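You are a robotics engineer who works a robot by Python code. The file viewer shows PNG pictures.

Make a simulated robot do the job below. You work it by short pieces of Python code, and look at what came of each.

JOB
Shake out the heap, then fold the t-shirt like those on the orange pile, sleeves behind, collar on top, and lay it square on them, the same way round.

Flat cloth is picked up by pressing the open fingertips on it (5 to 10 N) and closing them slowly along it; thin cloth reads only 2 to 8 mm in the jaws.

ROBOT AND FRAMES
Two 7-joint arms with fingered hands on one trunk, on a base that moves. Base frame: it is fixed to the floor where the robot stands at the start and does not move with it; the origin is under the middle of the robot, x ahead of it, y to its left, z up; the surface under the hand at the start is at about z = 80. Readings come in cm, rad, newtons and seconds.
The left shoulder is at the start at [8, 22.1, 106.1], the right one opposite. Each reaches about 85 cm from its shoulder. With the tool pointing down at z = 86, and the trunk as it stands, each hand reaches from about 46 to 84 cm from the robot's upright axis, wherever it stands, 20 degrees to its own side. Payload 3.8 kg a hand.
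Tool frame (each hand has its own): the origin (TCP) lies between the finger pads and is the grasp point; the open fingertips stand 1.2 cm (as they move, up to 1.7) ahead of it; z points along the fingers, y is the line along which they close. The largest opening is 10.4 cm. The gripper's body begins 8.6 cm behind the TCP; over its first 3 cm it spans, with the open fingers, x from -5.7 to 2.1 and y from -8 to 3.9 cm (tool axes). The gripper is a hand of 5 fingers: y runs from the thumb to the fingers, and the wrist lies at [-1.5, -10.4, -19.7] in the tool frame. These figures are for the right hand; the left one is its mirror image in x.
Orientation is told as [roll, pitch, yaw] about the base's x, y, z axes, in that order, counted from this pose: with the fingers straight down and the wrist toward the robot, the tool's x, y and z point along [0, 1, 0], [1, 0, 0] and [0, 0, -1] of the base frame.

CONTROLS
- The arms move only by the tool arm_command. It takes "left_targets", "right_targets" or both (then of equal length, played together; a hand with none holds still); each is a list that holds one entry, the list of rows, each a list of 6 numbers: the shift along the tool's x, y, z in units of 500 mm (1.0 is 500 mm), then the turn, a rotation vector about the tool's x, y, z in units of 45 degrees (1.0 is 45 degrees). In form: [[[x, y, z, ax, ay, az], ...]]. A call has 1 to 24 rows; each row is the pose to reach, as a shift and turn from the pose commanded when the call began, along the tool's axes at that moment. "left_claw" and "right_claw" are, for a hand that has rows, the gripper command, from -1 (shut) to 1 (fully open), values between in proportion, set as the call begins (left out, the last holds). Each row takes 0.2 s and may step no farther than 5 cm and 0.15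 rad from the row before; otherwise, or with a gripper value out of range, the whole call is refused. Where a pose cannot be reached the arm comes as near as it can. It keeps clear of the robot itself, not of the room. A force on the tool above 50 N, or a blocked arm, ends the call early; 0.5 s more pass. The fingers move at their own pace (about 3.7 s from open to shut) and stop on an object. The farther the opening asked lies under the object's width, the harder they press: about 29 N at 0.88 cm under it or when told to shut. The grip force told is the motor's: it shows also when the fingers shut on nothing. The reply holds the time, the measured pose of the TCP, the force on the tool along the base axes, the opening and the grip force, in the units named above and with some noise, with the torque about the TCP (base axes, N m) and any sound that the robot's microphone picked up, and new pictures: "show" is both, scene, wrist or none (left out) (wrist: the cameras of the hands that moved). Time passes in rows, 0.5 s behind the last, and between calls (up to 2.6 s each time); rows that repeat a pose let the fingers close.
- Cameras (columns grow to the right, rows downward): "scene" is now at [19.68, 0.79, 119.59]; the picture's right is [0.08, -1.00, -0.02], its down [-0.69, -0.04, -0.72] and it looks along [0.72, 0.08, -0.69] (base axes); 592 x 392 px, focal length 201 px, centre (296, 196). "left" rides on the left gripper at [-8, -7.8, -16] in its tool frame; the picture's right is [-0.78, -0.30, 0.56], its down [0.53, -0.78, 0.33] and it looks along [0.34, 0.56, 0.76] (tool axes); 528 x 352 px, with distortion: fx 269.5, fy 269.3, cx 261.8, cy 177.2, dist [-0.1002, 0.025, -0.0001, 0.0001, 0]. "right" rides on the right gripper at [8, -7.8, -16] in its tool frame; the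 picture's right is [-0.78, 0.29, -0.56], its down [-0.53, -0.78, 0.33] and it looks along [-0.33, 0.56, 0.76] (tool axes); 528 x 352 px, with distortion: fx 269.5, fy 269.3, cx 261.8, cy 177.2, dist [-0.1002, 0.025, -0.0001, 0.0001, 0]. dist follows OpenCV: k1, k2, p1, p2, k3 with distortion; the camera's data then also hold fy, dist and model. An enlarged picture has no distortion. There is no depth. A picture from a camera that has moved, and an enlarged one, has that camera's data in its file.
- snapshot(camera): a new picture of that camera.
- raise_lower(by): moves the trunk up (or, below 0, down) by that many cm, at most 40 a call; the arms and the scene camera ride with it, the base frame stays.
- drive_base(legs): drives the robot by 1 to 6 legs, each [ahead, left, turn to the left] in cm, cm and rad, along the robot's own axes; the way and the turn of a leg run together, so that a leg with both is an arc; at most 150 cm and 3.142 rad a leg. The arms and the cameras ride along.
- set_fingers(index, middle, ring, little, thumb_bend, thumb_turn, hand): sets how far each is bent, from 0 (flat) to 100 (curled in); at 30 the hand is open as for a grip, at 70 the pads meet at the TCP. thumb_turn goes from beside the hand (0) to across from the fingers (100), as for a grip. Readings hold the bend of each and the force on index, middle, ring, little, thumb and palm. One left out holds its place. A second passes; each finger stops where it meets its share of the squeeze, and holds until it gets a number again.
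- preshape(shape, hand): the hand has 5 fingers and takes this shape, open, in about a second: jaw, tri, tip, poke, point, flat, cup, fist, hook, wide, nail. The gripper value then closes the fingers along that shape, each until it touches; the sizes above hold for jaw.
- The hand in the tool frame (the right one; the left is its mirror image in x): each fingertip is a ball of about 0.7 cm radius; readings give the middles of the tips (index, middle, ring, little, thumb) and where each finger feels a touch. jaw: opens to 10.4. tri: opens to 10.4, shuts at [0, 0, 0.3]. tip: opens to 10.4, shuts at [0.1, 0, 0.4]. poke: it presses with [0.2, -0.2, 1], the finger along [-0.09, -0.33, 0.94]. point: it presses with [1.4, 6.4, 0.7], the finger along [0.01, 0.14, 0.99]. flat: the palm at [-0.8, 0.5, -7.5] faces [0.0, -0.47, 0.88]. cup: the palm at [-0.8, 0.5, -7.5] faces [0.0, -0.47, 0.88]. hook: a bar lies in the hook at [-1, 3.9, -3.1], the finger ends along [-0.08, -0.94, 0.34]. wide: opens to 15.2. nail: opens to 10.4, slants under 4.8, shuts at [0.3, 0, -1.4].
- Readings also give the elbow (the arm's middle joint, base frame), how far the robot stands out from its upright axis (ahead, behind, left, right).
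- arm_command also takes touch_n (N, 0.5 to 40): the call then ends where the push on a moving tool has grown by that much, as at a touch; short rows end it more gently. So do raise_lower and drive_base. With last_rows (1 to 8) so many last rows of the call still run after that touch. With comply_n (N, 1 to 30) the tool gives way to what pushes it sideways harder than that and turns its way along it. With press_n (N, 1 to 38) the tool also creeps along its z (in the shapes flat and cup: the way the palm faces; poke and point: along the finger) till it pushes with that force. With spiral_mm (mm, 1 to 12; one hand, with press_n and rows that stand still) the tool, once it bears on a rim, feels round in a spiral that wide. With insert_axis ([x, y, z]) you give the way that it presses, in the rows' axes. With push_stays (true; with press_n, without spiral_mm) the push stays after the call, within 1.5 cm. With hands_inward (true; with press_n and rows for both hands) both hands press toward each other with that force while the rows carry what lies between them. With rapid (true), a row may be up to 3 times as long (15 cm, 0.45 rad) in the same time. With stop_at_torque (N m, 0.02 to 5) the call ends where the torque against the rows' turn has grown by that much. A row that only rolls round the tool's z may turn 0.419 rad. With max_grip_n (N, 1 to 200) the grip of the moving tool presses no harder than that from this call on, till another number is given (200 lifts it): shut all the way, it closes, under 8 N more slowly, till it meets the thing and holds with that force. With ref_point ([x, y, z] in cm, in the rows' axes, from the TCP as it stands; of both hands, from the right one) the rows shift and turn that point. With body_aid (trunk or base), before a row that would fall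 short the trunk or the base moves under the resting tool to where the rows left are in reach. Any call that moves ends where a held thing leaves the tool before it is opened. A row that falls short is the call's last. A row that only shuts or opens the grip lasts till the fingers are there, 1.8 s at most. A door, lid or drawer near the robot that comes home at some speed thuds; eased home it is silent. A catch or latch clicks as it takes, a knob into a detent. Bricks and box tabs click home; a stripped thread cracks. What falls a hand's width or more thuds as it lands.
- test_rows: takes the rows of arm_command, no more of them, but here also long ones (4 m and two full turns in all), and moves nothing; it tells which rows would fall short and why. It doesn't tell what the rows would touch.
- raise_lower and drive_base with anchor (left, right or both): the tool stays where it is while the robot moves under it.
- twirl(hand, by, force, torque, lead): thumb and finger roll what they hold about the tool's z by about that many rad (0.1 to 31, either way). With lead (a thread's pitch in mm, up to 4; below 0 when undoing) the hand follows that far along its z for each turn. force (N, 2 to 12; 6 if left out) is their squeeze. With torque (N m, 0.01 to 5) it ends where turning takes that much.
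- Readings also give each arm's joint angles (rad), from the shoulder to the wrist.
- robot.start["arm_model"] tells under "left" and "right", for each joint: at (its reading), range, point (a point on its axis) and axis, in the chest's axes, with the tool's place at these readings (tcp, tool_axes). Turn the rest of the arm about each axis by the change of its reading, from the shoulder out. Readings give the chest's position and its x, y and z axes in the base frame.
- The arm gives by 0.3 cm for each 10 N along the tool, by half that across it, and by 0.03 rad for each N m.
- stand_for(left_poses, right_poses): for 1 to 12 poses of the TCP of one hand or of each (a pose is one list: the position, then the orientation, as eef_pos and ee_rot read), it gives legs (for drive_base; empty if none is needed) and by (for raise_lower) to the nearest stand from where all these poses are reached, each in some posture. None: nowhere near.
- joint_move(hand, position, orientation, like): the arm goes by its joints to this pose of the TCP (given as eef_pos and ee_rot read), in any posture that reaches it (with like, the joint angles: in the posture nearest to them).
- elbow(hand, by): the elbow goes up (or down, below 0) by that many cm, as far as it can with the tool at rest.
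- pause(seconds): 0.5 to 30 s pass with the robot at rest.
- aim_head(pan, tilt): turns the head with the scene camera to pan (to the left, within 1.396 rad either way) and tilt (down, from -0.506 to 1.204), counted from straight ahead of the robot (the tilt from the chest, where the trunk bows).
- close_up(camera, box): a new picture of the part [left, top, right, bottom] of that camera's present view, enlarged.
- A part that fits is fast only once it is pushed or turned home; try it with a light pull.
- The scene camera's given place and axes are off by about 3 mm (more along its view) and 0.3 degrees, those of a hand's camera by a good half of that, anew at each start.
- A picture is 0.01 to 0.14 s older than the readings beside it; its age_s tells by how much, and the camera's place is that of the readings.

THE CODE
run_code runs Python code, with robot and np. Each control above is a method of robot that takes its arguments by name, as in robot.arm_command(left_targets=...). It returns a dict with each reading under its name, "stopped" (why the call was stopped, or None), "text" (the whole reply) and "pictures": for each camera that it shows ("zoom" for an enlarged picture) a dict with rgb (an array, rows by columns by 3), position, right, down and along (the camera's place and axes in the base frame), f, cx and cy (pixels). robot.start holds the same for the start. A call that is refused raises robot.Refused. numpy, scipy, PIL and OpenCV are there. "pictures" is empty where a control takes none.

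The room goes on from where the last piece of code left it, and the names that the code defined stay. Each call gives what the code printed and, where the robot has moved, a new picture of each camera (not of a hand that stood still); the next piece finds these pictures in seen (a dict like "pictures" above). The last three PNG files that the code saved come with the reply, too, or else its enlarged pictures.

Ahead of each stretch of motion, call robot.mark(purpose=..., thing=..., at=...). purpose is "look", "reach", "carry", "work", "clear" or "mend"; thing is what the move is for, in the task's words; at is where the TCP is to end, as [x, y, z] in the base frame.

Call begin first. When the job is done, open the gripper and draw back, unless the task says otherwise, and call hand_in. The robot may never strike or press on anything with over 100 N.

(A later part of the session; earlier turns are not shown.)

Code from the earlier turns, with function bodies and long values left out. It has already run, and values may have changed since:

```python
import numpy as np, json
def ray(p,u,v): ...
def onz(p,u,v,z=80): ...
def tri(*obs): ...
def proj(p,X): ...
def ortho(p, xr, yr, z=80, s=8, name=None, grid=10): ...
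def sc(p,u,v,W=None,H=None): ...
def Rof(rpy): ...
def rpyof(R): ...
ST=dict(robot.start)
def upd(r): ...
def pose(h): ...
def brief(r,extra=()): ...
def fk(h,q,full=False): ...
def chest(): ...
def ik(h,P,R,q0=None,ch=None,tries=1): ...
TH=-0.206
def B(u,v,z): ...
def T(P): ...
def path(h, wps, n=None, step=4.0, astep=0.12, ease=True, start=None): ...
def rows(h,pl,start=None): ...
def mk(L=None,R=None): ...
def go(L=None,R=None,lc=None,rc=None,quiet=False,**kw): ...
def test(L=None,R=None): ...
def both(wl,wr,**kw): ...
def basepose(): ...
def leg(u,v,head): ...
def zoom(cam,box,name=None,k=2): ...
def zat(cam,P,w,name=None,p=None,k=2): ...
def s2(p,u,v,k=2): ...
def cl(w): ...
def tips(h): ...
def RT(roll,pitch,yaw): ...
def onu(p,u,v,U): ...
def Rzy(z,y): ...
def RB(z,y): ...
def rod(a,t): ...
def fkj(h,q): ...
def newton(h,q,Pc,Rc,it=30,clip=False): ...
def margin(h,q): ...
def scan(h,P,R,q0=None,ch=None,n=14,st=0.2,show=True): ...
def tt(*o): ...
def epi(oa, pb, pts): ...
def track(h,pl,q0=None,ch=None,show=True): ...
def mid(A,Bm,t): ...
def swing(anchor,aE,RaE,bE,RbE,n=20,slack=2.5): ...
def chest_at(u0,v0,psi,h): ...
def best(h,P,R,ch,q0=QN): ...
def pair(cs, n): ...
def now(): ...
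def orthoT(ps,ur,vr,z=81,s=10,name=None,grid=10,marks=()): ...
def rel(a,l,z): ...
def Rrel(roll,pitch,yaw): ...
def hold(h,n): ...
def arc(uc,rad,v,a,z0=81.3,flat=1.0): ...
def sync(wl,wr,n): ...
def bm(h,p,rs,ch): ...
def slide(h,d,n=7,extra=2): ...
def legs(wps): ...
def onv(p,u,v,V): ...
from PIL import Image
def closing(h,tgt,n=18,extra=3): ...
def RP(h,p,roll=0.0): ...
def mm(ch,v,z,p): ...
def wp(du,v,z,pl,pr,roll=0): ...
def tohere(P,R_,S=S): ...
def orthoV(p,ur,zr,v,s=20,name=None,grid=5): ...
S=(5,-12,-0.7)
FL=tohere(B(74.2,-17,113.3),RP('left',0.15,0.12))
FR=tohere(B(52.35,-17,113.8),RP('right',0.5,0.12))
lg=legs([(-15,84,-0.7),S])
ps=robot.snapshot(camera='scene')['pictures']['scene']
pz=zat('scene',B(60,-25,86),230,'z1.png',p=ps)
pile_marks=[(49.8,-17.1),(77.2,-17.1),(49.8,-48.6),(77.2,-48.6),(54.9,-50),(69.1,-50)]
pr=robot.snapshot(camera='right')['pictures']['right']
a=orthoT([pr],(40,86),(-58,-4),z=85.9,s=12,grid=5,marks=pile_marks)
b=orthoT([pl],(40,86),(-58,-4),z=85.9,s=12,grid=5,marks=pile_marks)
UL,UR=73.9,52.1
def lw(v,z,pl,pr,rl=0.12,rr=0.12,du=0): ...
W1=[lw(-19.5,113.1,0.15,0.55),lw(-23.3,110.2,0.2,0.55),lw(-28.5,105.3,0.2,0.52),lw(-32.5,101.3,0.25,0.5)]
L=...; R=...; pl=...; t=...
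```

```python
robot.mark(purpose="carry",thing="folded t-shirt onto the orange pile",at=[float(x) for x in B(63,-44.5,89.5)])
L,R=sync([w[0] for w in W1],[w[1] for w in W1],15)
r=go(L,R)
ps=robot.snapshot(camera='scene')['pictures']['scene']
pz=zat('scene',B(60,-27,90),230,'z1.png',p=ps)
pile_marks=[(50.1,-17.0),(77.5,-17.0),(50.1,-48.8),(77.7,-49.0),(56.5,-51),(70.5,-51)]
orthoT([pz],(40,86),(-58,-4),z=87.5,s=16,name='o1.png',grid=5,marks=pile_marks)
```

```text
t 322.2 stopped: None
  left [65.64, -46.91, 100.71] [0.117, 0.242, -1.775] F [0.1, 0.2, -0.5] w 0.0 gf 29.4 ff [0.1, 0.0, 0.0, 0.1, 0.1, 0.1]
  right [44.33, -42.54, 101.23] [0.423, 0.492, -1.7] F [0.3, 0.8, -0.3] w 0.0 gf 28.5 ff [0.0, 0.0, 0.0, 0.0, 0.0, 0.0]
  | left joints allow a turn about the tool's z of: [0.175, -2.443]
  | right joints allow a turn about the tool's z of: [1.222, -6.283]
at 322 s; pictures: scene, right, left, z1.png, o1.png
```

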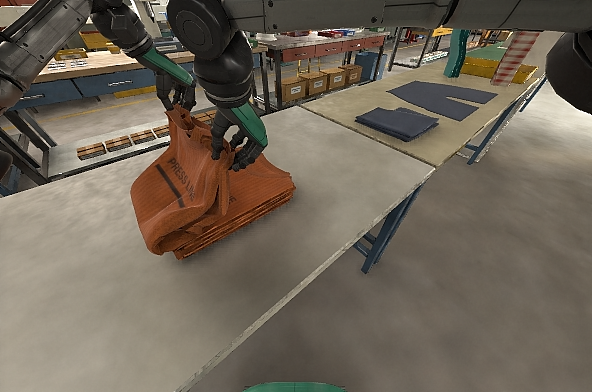

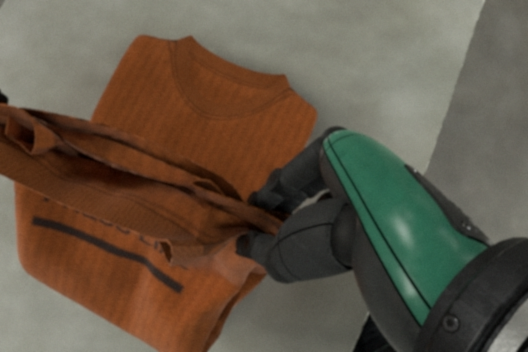

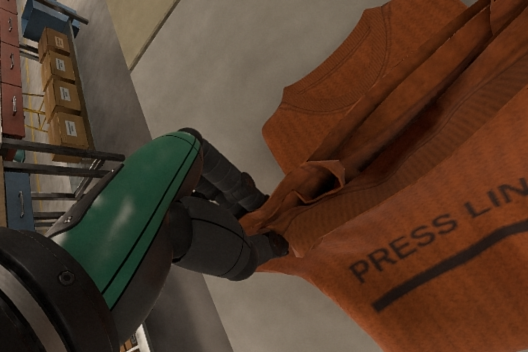

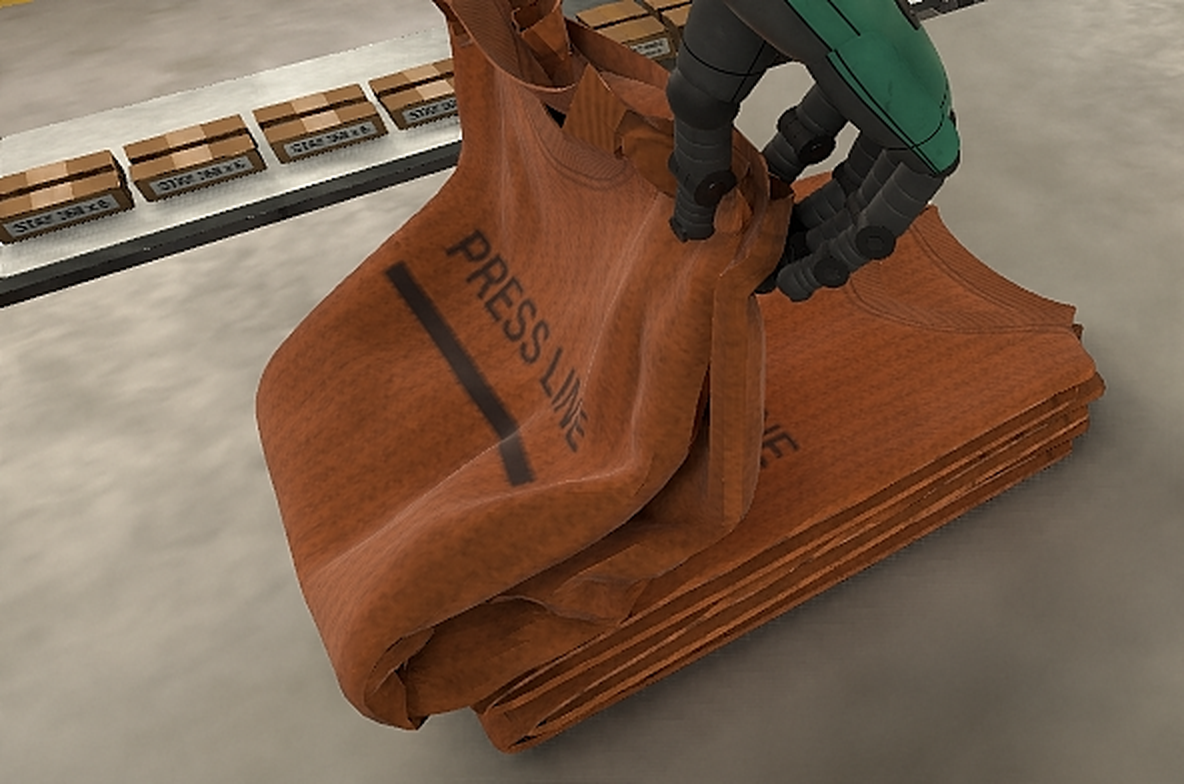

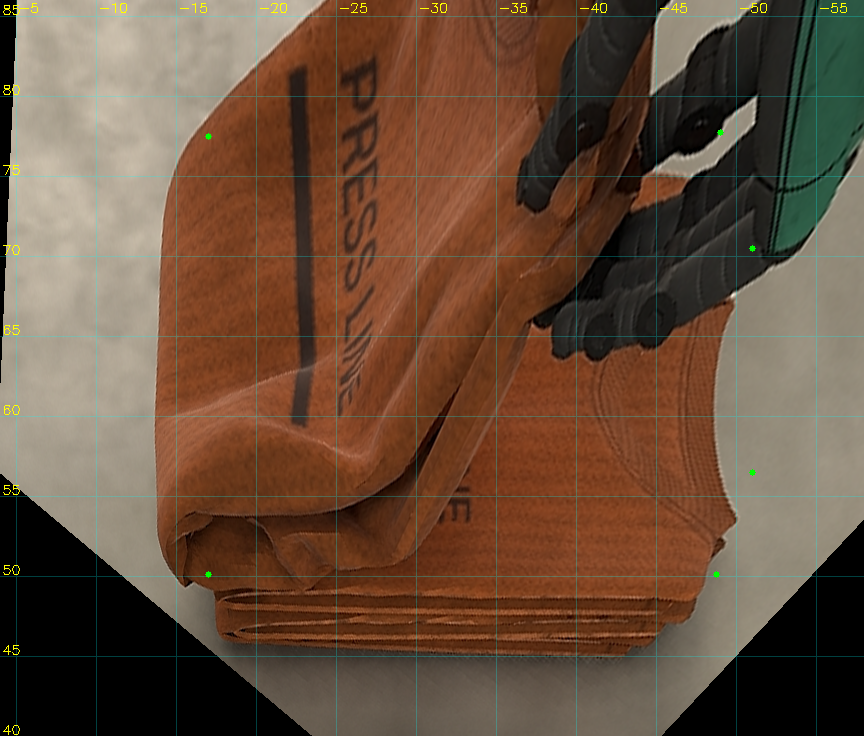

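```python
pr=robot.snapshot(camera='right')['pictures']['right'];pl=robot.snapshot(camera='left')['pictures']['left']
a=orthoT([pr],(40,86),(-52,-6),z=88.5,s=14,grid=5,marks=pile_marks);b=orthoT([pl],(40,86),(-52,-6),z=88.5,s=14,grid=5,marks=pile_marks)
Image.fromarray(np.hstack([a,b])).save('o2.png')
print(T(pr['position']),T(pl['position']))
for S2 in [(4.5,-17,-0.7),(4.5,-19,-0.7),(4.5,-21,-0.7),(4.5,-19,-0.65),(4.5,-17,-0.78)]:
    ch=chest_at(*S2,1.7)
    print(S2,'L',[float(best('left',B(UL,v,z),RP('left',p,rl),ch)[0]) for v,z,p,rl in [(-32.5,100.7,0.25,0.12),(-45,90,0.35,0.08),(-45,90,0.45,0.1),(-52,90,0.1,0.08)]],
      'R',[float(best('right',B(UR,v,z),RP('right',p,rl),ch)[0]) for v,z,p,rl in [(-32.5,101.3,0.5,0.12),(-45,90,0.6,0.0),(-52,90,0.4,0.0)]])
```

```text
[ 52.99044653 -34.17354352 120.72      ] [ 64.10950233 -28.57072297 117.21      ]
(4.5, -17, -0.7) L [0.66, 0.37, -9.0, -9.0] R [0.42, 0.66, 0.64]
(4.5, -19, -0.7) L [0.65, 0.6, 0.42, 0.45] R [0.37, 0.63, 0.63]
(4.5, -21, -0.7) L [0.63, 0.71, 0.63, 0.64] R [0.32, 0.6, 0.61]
(4.5, -19, -0.65) L [0.66, 0.4, -9.0, -9.0] R [0.4, 0.68, 0.66]
(4.5, -17, -0.78) L [0.63, 0.67, 0.52, 0.54] R [0.31, 0.54, 0.56]
at 323 s; pictures: o2.png
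```

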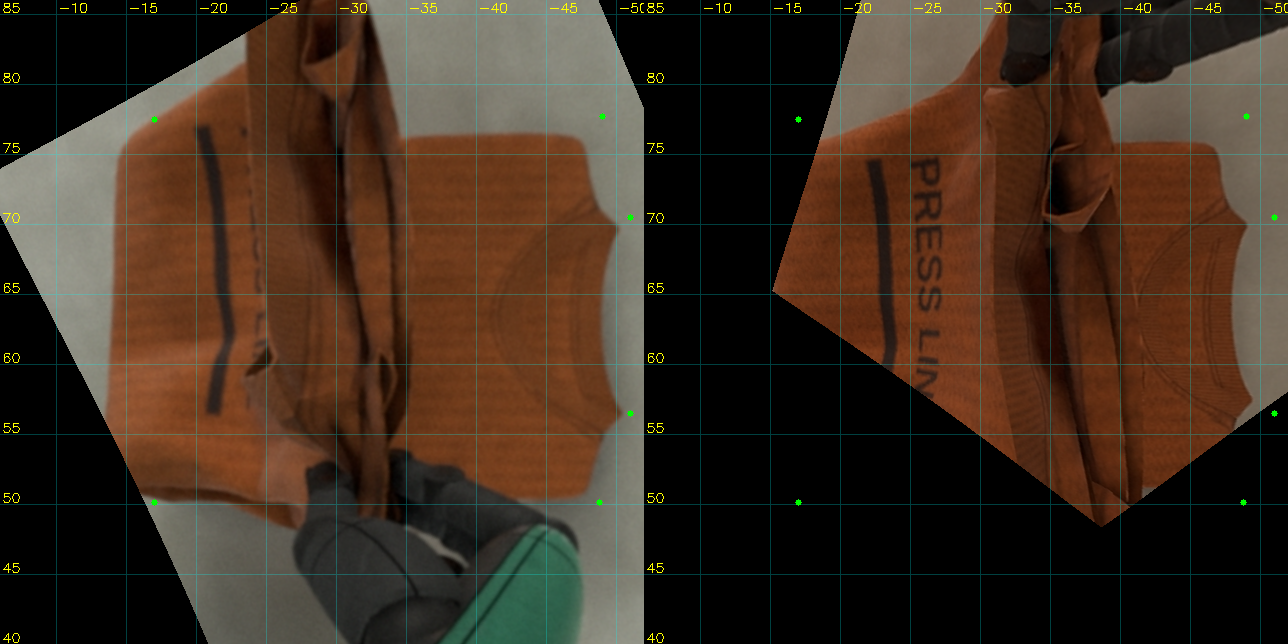

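```python
r=upd(robot.drive_base(legs=legs([(4.5,-19,-0.75)]),anchor='both'));brief(r)
b=basepose();print(T(np.array([b[0],b[1],0])),b[2]-TH,T(pose('left')[0]),T(pose('right')[0]))
W2=[lw(-37.3,99,0.3,0.52,0.09,0.08,0.1),lw(-41.3,94.5,0.36,0.52,0.07,0.04,0.2),lw(-43.3,90.6,0.4,0.52,0.06,0.0,0.2)]
L,R=sync([w[0] for w in W2],[w[1] for w in W2],13);t=robot.test_rows(**mk(L,R));print(t['text'].split('\n')[0])
if r['stopped'] is None and 'fall short' not in t['text']:
    r=go(L,R)
ps=robot.snapshot(camera='scene')['pictures']['scene']
pz=zat('scene',B(60,-32,90),230,'z1.png',p=ps)
pr=robot.snapshot(camera='right')['pictures']['right'];pl=robot.snapshot(camera='left')['pictures']['left']
orthoT([pz],(40,86),(-58,-4),z=87.5,s=16,name='o1.png',grid=5,marks=pile_marks)
a=orthoT([pr],(40,86),(-56,-10),z=88.5,s=14,grid=5,marks=pile_marks);b=orthoT([pl],(40,86),(-56,-10),z=88.5,s=14,grid=5,marks=pile_marks)
Image.fromarray(np.hstack([a,b])).save('o2.png')
```

```text
t 325.2 stopped: None
  left [65.7, -46.86, 100.67] [0.121, 0.244, -1.77] F [0.1, -0.3, -0.6] w 0.0 gf 28.7 ff [0.0, 0.0, 0.0, 0.0, 0.0, 0.1]
  right [44.32, -42.47, 101.29] [0.422, 0.489, -1.7] F [0.3, 0.6, -0.6] w 0.0 gf 28.8 ff [0.1, 0.0, 0.0, 0.0, 0.0, 0.0]
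[  4.90044476 -18.6111295    0.        ] -0.747 [ 73.89593129 -32.43055563 100.67      ] [ 52.07001271 -32.50656973 101.29      ]
every row is in reach
t 328.4 stopped: None
  left [63.71, -57.55, 89.94] [0.063, 0.394, -1.772] F [0.6, 0.7, -0.1] w 0.0 gf 29.2 ff [0.0, 0.0, 0.0, 0.0, 0.0, 0.1]
  right [42.34, -53.06, 90.67] [0.309, 0.505, -1.693] F [0.6, 1.1, 0.0] w 0.0 gf 29.4 ff [0.0, 0.0, 0.0, 0.1, 0.0, 0.0]
  | left joints allow a turn about the tool's z of: [0.175, -2.269]
  | right joints allow a turn about the tool's z of: [1.396, -3.665]
at 329 s; pictures: scene, right, left, z1.png, o1.png, o2.png
```

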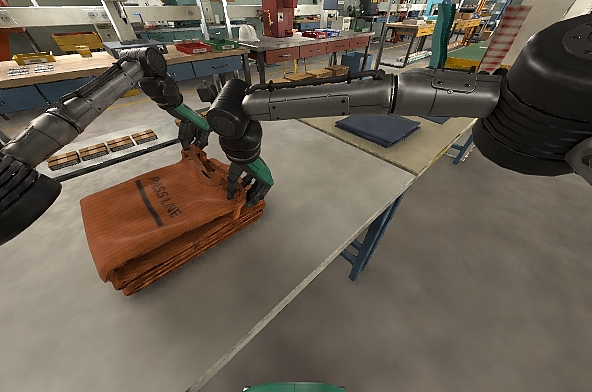

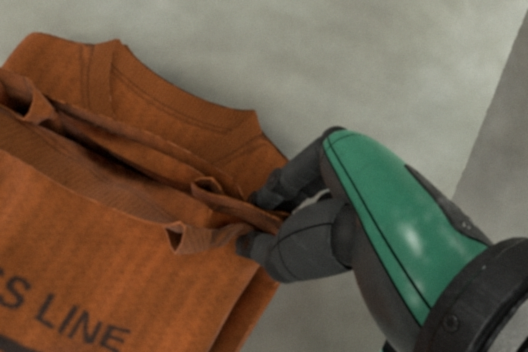

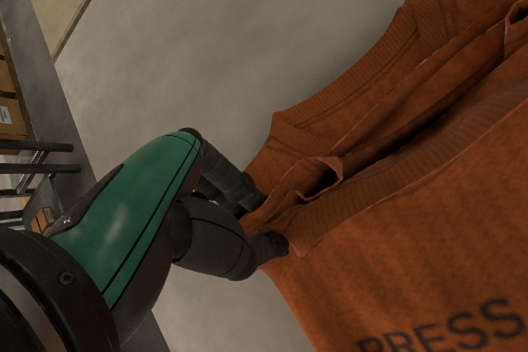

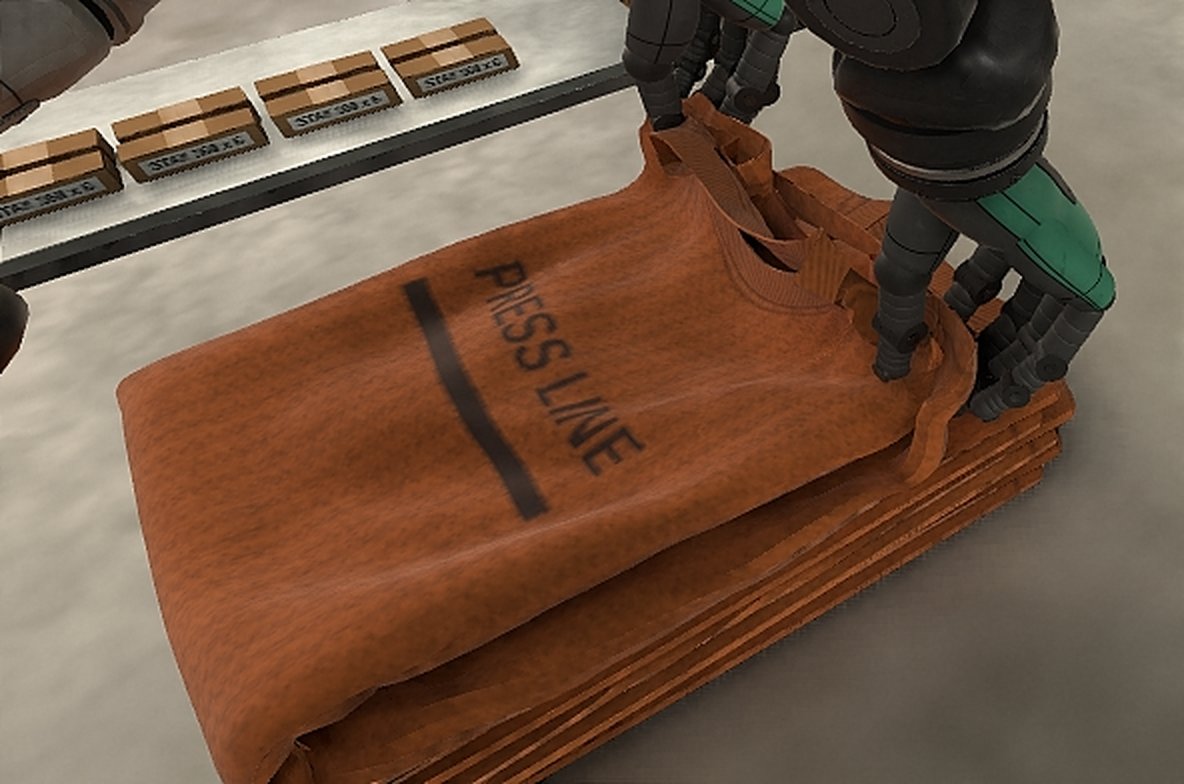

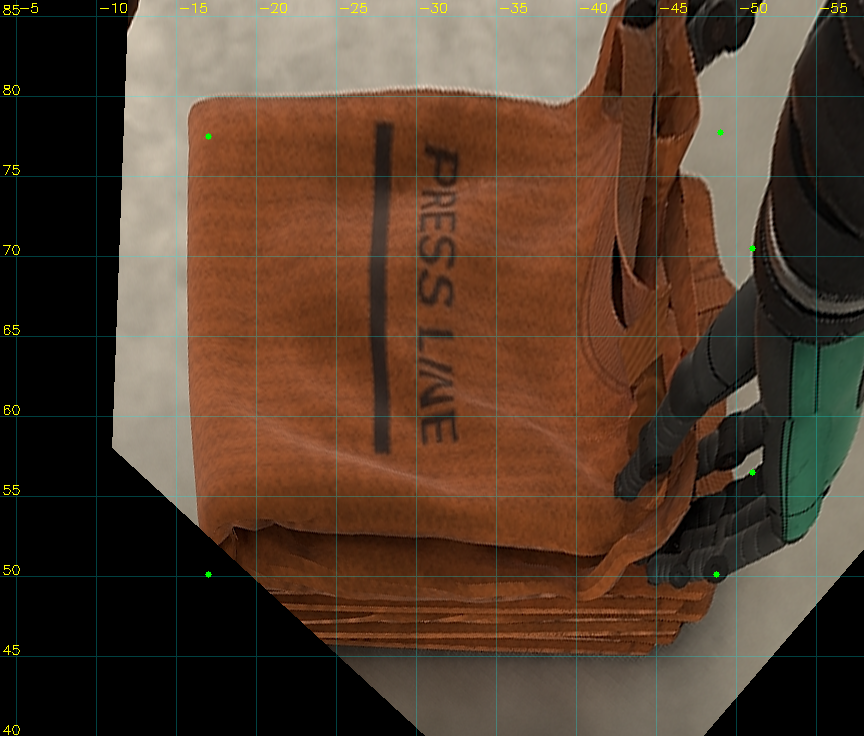

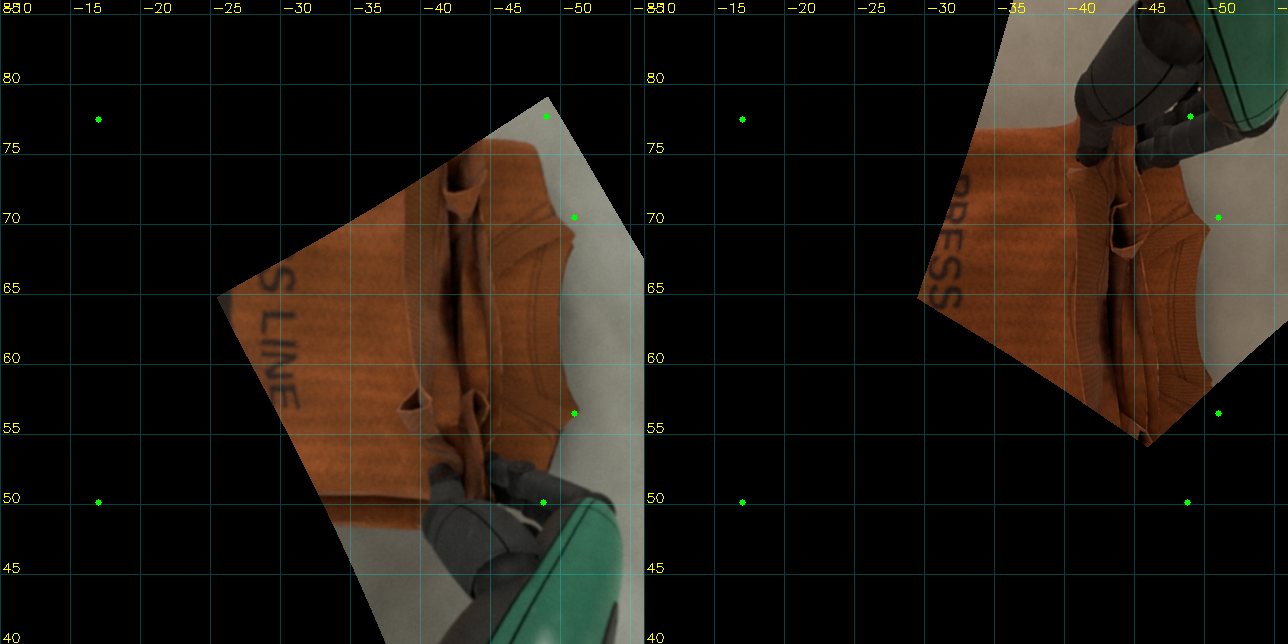

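```python
for pl_ in [0.7,0.62,0.55,0.48]:
    W3=[lw(-44.7,90.1,pl_,0.75,0.06,0.0,0.7)]
    L,R=sync([w[0] for w in W3],[w[1] for w in W3],7);t=robot.test_rows(**mk(L,R));print(pl_,t['text'].split('\n')[0][:160])
    if 'fall short' not in t['text']:break
if 'fall short' not in t['text']:
    r=go(L,R)
ps=robot.snapshot(camera='scene')['pictures']['scene']
pz=zat('scene',B(58,-30,87),260,'z1.png',p=ps)
pr=robot.snapshot(camera='right')['pictures']['right'];pl=robot.snapshot(camera='left')['pictures']['left']
orthoT([pz],(40,86),(-58,-4),z=87.5,s=16,name='o1.png',grid=5,marks=pile_marks)
Image.fromarray(np.hstack([pl['rgb'],pr['rgb']])).resize((1584,528),Image.LANCZOS).save('o2.png')
```

```text
0.7 left hand would fall short: row 5, 6, 7 (row 5: the arm is stretched; short by 0.5 cm and 0.052 rad; the last pose is in reach with the trunk moved by -10.0 cm;
0.62 left hand would fall short: row 6, 7 (row 6: the arm is stretched; short by 0.4 cm and 0.052 rad; the last pose is in reach with the trunk moved by -5.0 cm; wit
0.55 left hand would fall short: row 7 (row 7: the arm is stretched; short by 0.4 cm and 0.017 rad; the last pose is in reach with the trunk moved by -5.0 cm; with b
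0.48 every row is in reach
t 331.5 stopped: None
  left [63.89, -58.95, 89.65] [0.059, 0.471, -1.77] F [0.0, 1.0, -0.5] w 0.0 gf 29.1 ff [0.1, 0.1, 0.0, 0.0, 0.0, 0.0]
  right [42.5, -54.51, 90.02] [0.323, 0.733, -1.686] F [0.5, 0.9, 0.2] w 0.0 gf 29.1 ff [0.0, 0.1, 0.0, 0.0, 0.0, 0.0]
  | left joints allow a turn about the tool's z of: [0.0, -1.92]
  | right joints allow a turn about the tool's z of: [1.047, -1.396]
at 332 s; pictures: scene, right, left, z1.png, o1.png, o2.png
```

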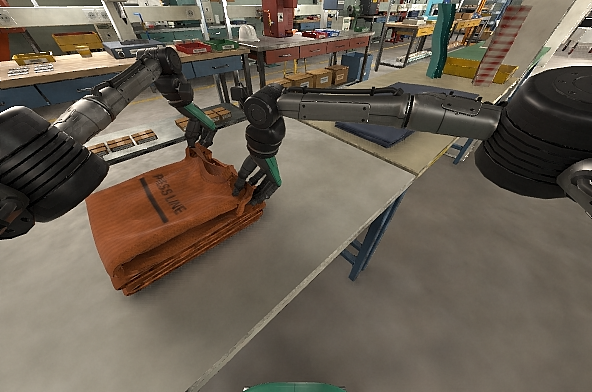

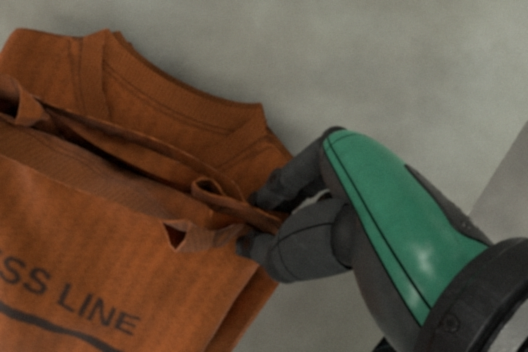

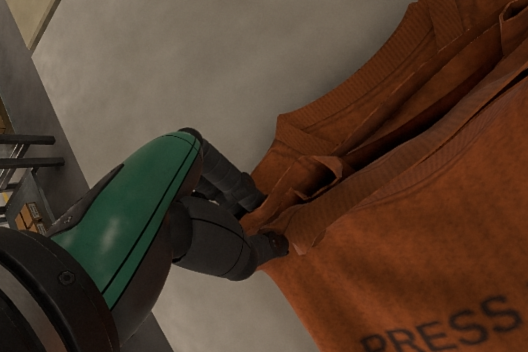

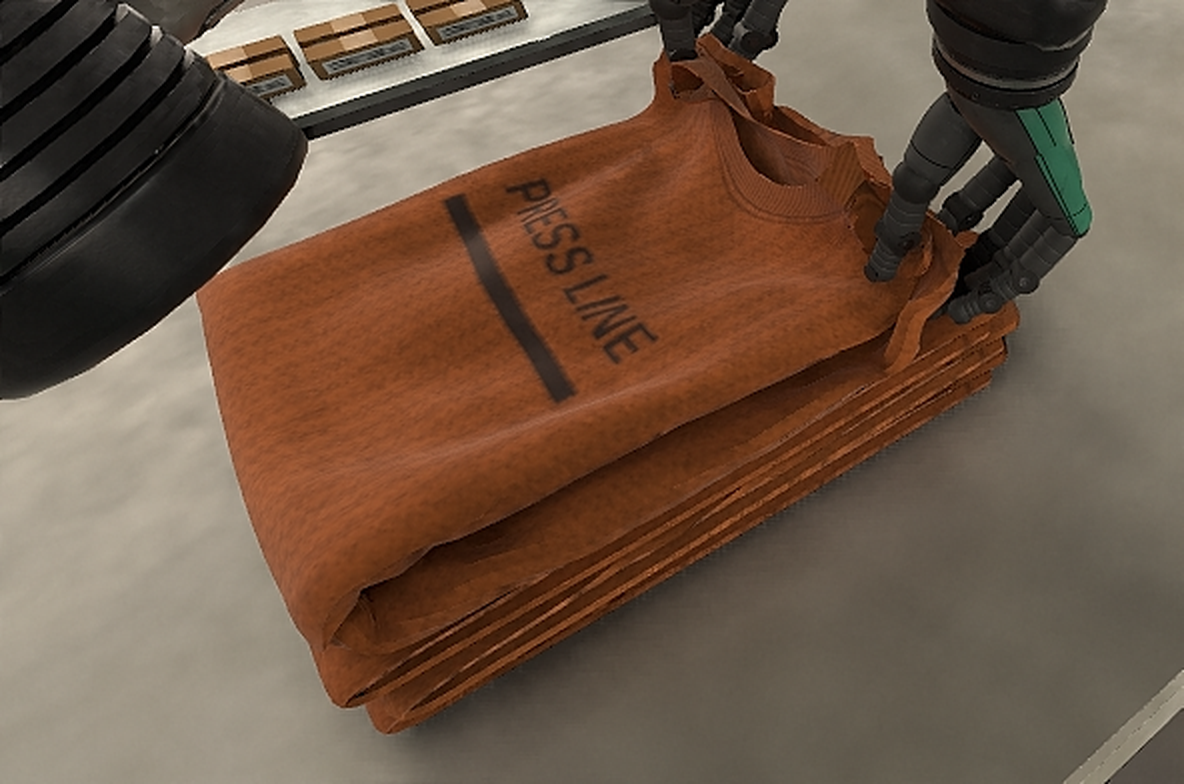

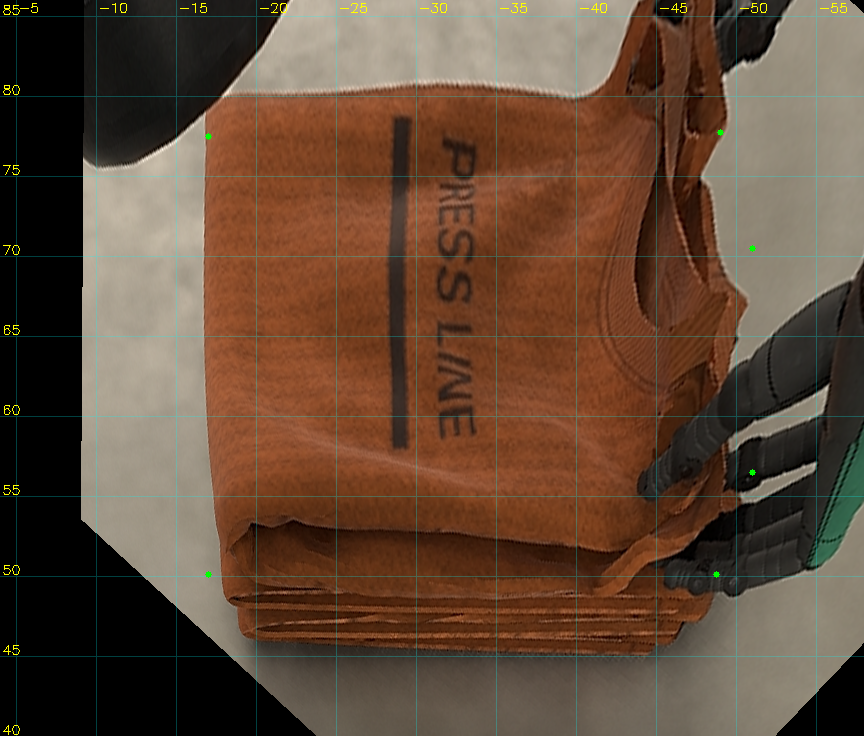

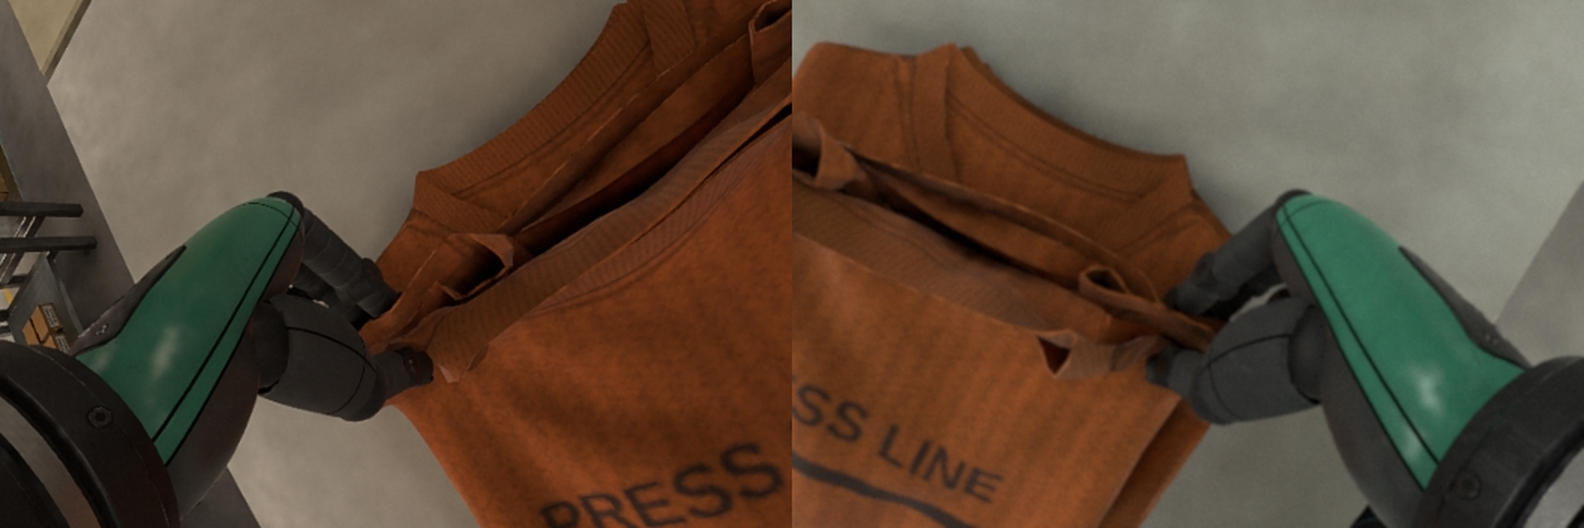

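```python
wl=[(B(74.5,-48.5,89.5),RP('left',0.26,0.06)),(B(74.2,-52.5,89.9),RP('left',0.04,0.08)),(B(73,-54,93),RP('left',-0.08,0.1)),(B(72,-52,100),RP('left',-0.1,0.1))]
wr=[(B(52.8,-48.9,89.8),RP('right',0.66,0.0)),(B(52.6,-53.2,90),RP('right',0.56,0.0)),(B(51.5,-55,93.2),RP('right',0.45,0.0)),(B(49.5,-53,100),RP('right',0.35,0.0))]
L,R=sync(wl,wr,15);L=hold('left',5)+L;R=hold('right',5)+R
t=robot.test_rows(**mk(L,R));print(t['text'].split('\n')[0][:200])
if 'fall short' not in t['text']:
    robot.mark(purpose="clear",thing="folded t-shirt",at=[float(x) for x in B(61,-52.5,100)])
    r=go(L,R,lc=cl(3.2),rc=cl(3.2))
ps=robot.snapshot(camera='scene')['pictures']['scene']
pz=zat('scene',B(60,-33,87),240,'z1.png',p=ps)
pr=robot.snapshot(camera='right')['pictures']['right'];pl=robot.snapshot(camera='left')['pictures']['left']
orthoT([pz],(40,86),(-58,-4),z=89,s=16,name='o1.png',grid=5,marks=pile_marks)
Image.fromarray(np.hstack([pl['rgb'],pr['rgb']])).resize((1584,528),Image.LANCZOS).save('o2.png')
```

```text
every row is in reach
t 337.5 stopped: None
  left [59.78, -65.65, 99.94] [0.1, -0.101, -1.771] F [0.0, -0.8, 0.2] w 3.4 gf 0.0 ff [0.0, 0.0, 0.1, 0.0, 0.0, 0.0]
  right [37.6, -62.1, 99.97] [0.288, 0.344, -1.707] F [0.1, 0.7, 0.2] w 3.42 gf 0.0 ff [0.0, 0.0, 0.0, 0.1, 0.0, 0.0]
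  | left joints allow a turn about the tool's z of: [0.349, -2.269]
  | right joints allow a turn about the tool's z of: [1.222, -3.491]
at 337 s; pictures: scene, right, left, z1.png, o1.png, o2.png
```

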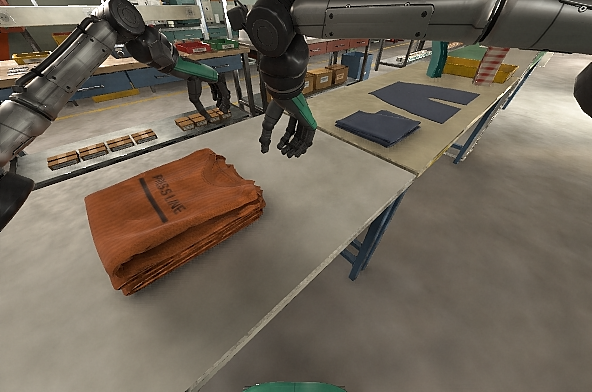

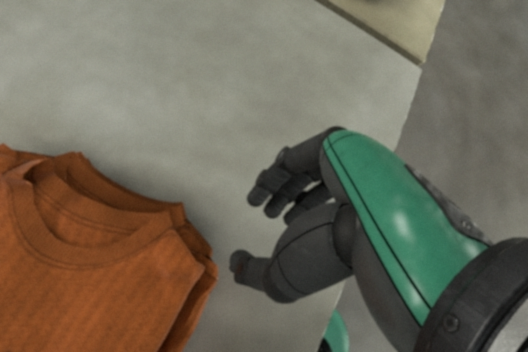

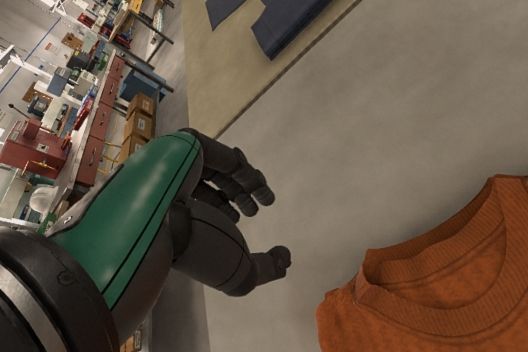

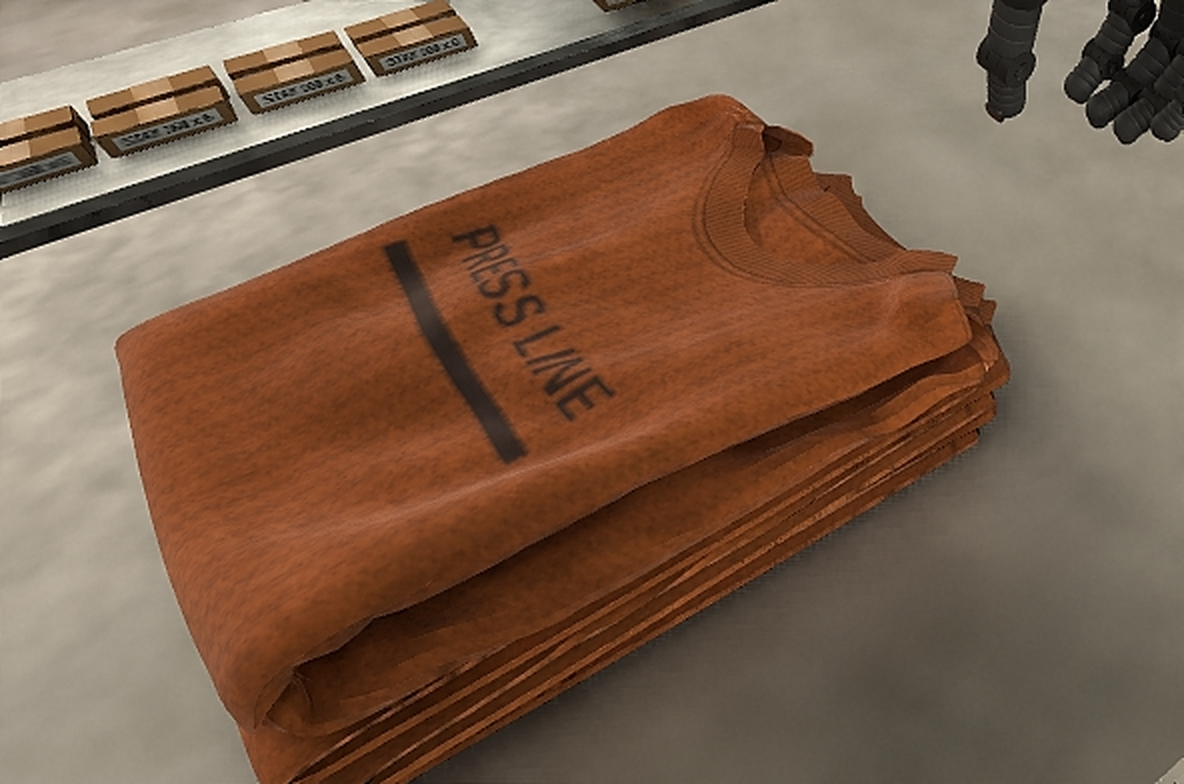

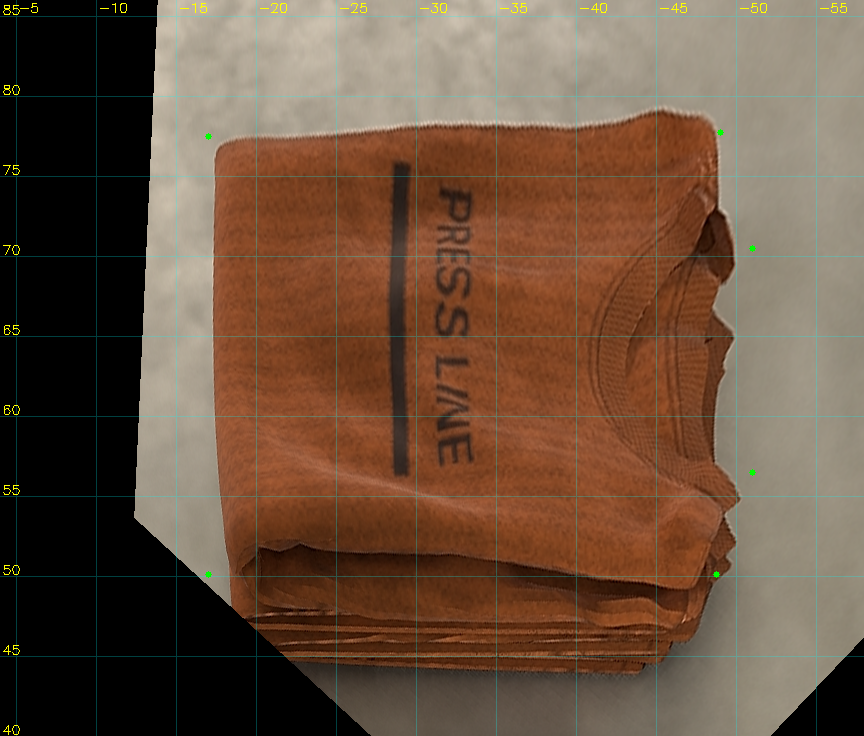

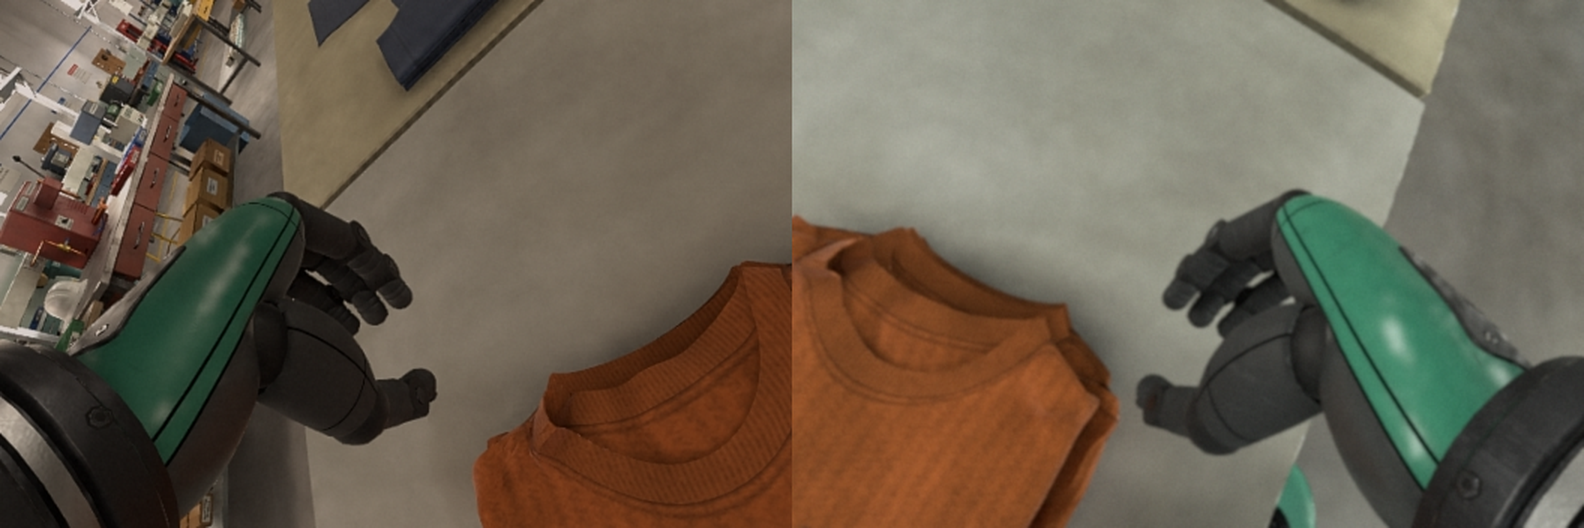

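```python
z2=zat('scene',B(51,-25,86),130,'z1.png',p=ps)
z3=zat('scene',B(52,-43,86),110,'z2.png',p=ps)
a=orthoT([pr],(42,84),(-56,-30),z=88.5,s=18,grid=5,marks=pile_marks);b=orthoT([pl],(42,84),(-56,-30),z=88.5,s=18,grid=5,marks=pile_marks)
Image.fromarray(np.hstack([a,b])).save('o2.png')
print(T(ps['position']),T(pr['position']),T(pl['position']))
```

```text
[ 18.70231561 -31.22470001 121.83      ] [ 52.57713889 -51.55559394 119.21      ] [ 62.41590793 -42.80816438 114.3       ]
at 337 s; pictures: z1.png, z2.png, o2.png
```

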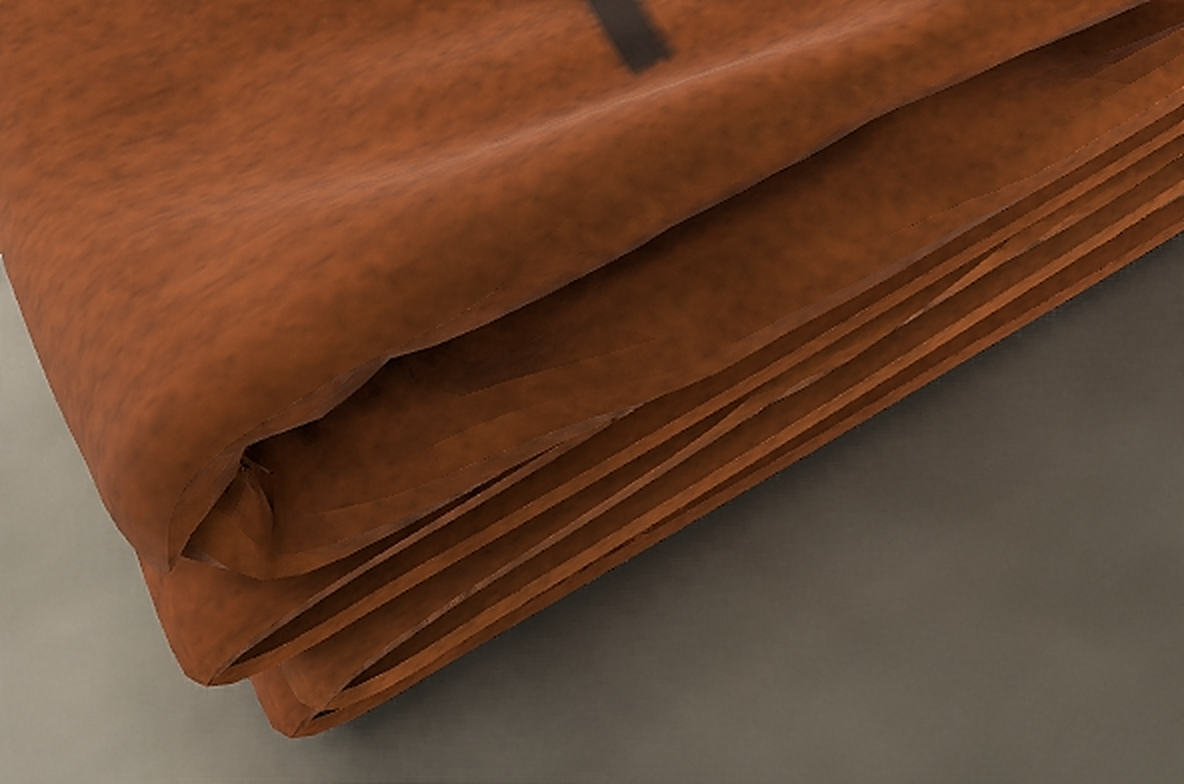

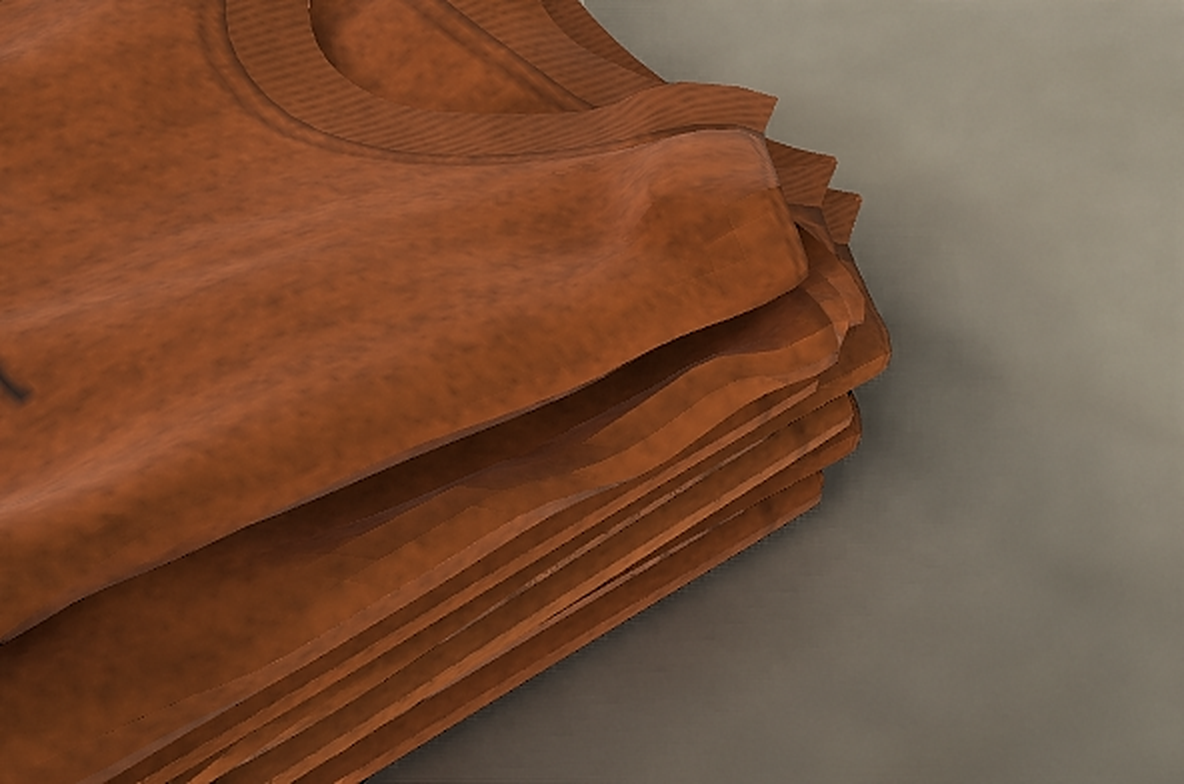

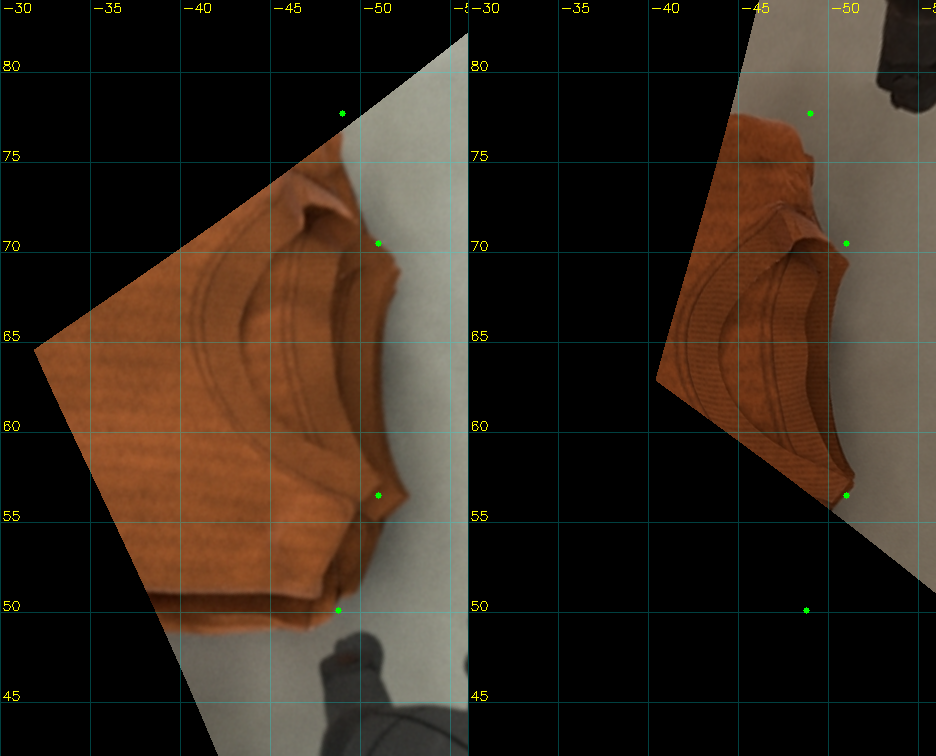

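```python
def palm(u,v,z,yaw=-1.5):
    R_=RT(0,-0.49,yaw);return (B(u,v,z)-R_@np.array([0.8,0.5,-7.5]),R_)
for yaw in [-1.5,-1.3,-1.1]:
    wl=[palm(63,-34,102,yaw),palm(55.5,-23.5,97,yaw),palm(54.8,-22.5,92.3,yaw)]
    wr=[(B(40,-57,102),RP('right',0.2,0)),(B(31,-61,103),RT(0.1,-0.1,-1.1)),(B(27,-63,103),RT(0,-0.25,-0.9))]
    L,R=both(wl,wr,n=15);t=robot.test_rows(**mk(L+[palm(54.8,-22.5,88,yaw)],R+[R[-1]]));print(yaw,t['text'].split('\n')[0][:220])
    print(best('left',*palm(54.8,-22.5,88.5,yaw),chest()))
    print([np.round(T(p+r_@np.array([0.8,0.5,-7.5])),0).tolist() for p,r_ in L[::3]])
```

```text
-1.5 every row is in reach
(0.26, array([ 1.37450495,  1.89300292, -1.71675888,  2.25009018, -0.13039669,
        0.3120414 ,  1.29033413]))
[[71.0, -50.0, 107.0], [67.0, -42.0, 105.0], [63.0, -35.0, 102.0], [58.0, -28.0, 100.0], [55.0, -23.0, 96.0]]
-1.3 every row is in reach
(0.16, array([ 1.54437589,  1.94556176, -1.89603583,  2.35123251, -0.17255073,
        0.0778518 ,  1.36104843]))
[[71.0, -50.0, 107.0], [67.0, -42.0, 105.0], [63.0, -34.0, 102.0], [58.0, -27.0, 100.0], [55.0, -23.0, 96.0]]
-1.1 left hand would fall short: row 13 (row 13: joint 4 at its end (1 is at the shoulder); short by 2.2 cm and 0.0 rad; another posture of the arm reaches the last pose; with body_aid the robot looks for a place from which t
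(0.07, array([ 1.27360932,  1.92973215, -1.70710144,  2.44221045, -0.72419708,
       -0.24076376,  2.02127477]))
[[71.0, -50.0, 107.0], [68.0, -43.0, 105.0], [64.0, -35.0, 102.0], [59.0, -28.0, 100.0], [55.0, -23.0, 96.0]]
at 337 s; pictures: scene
```

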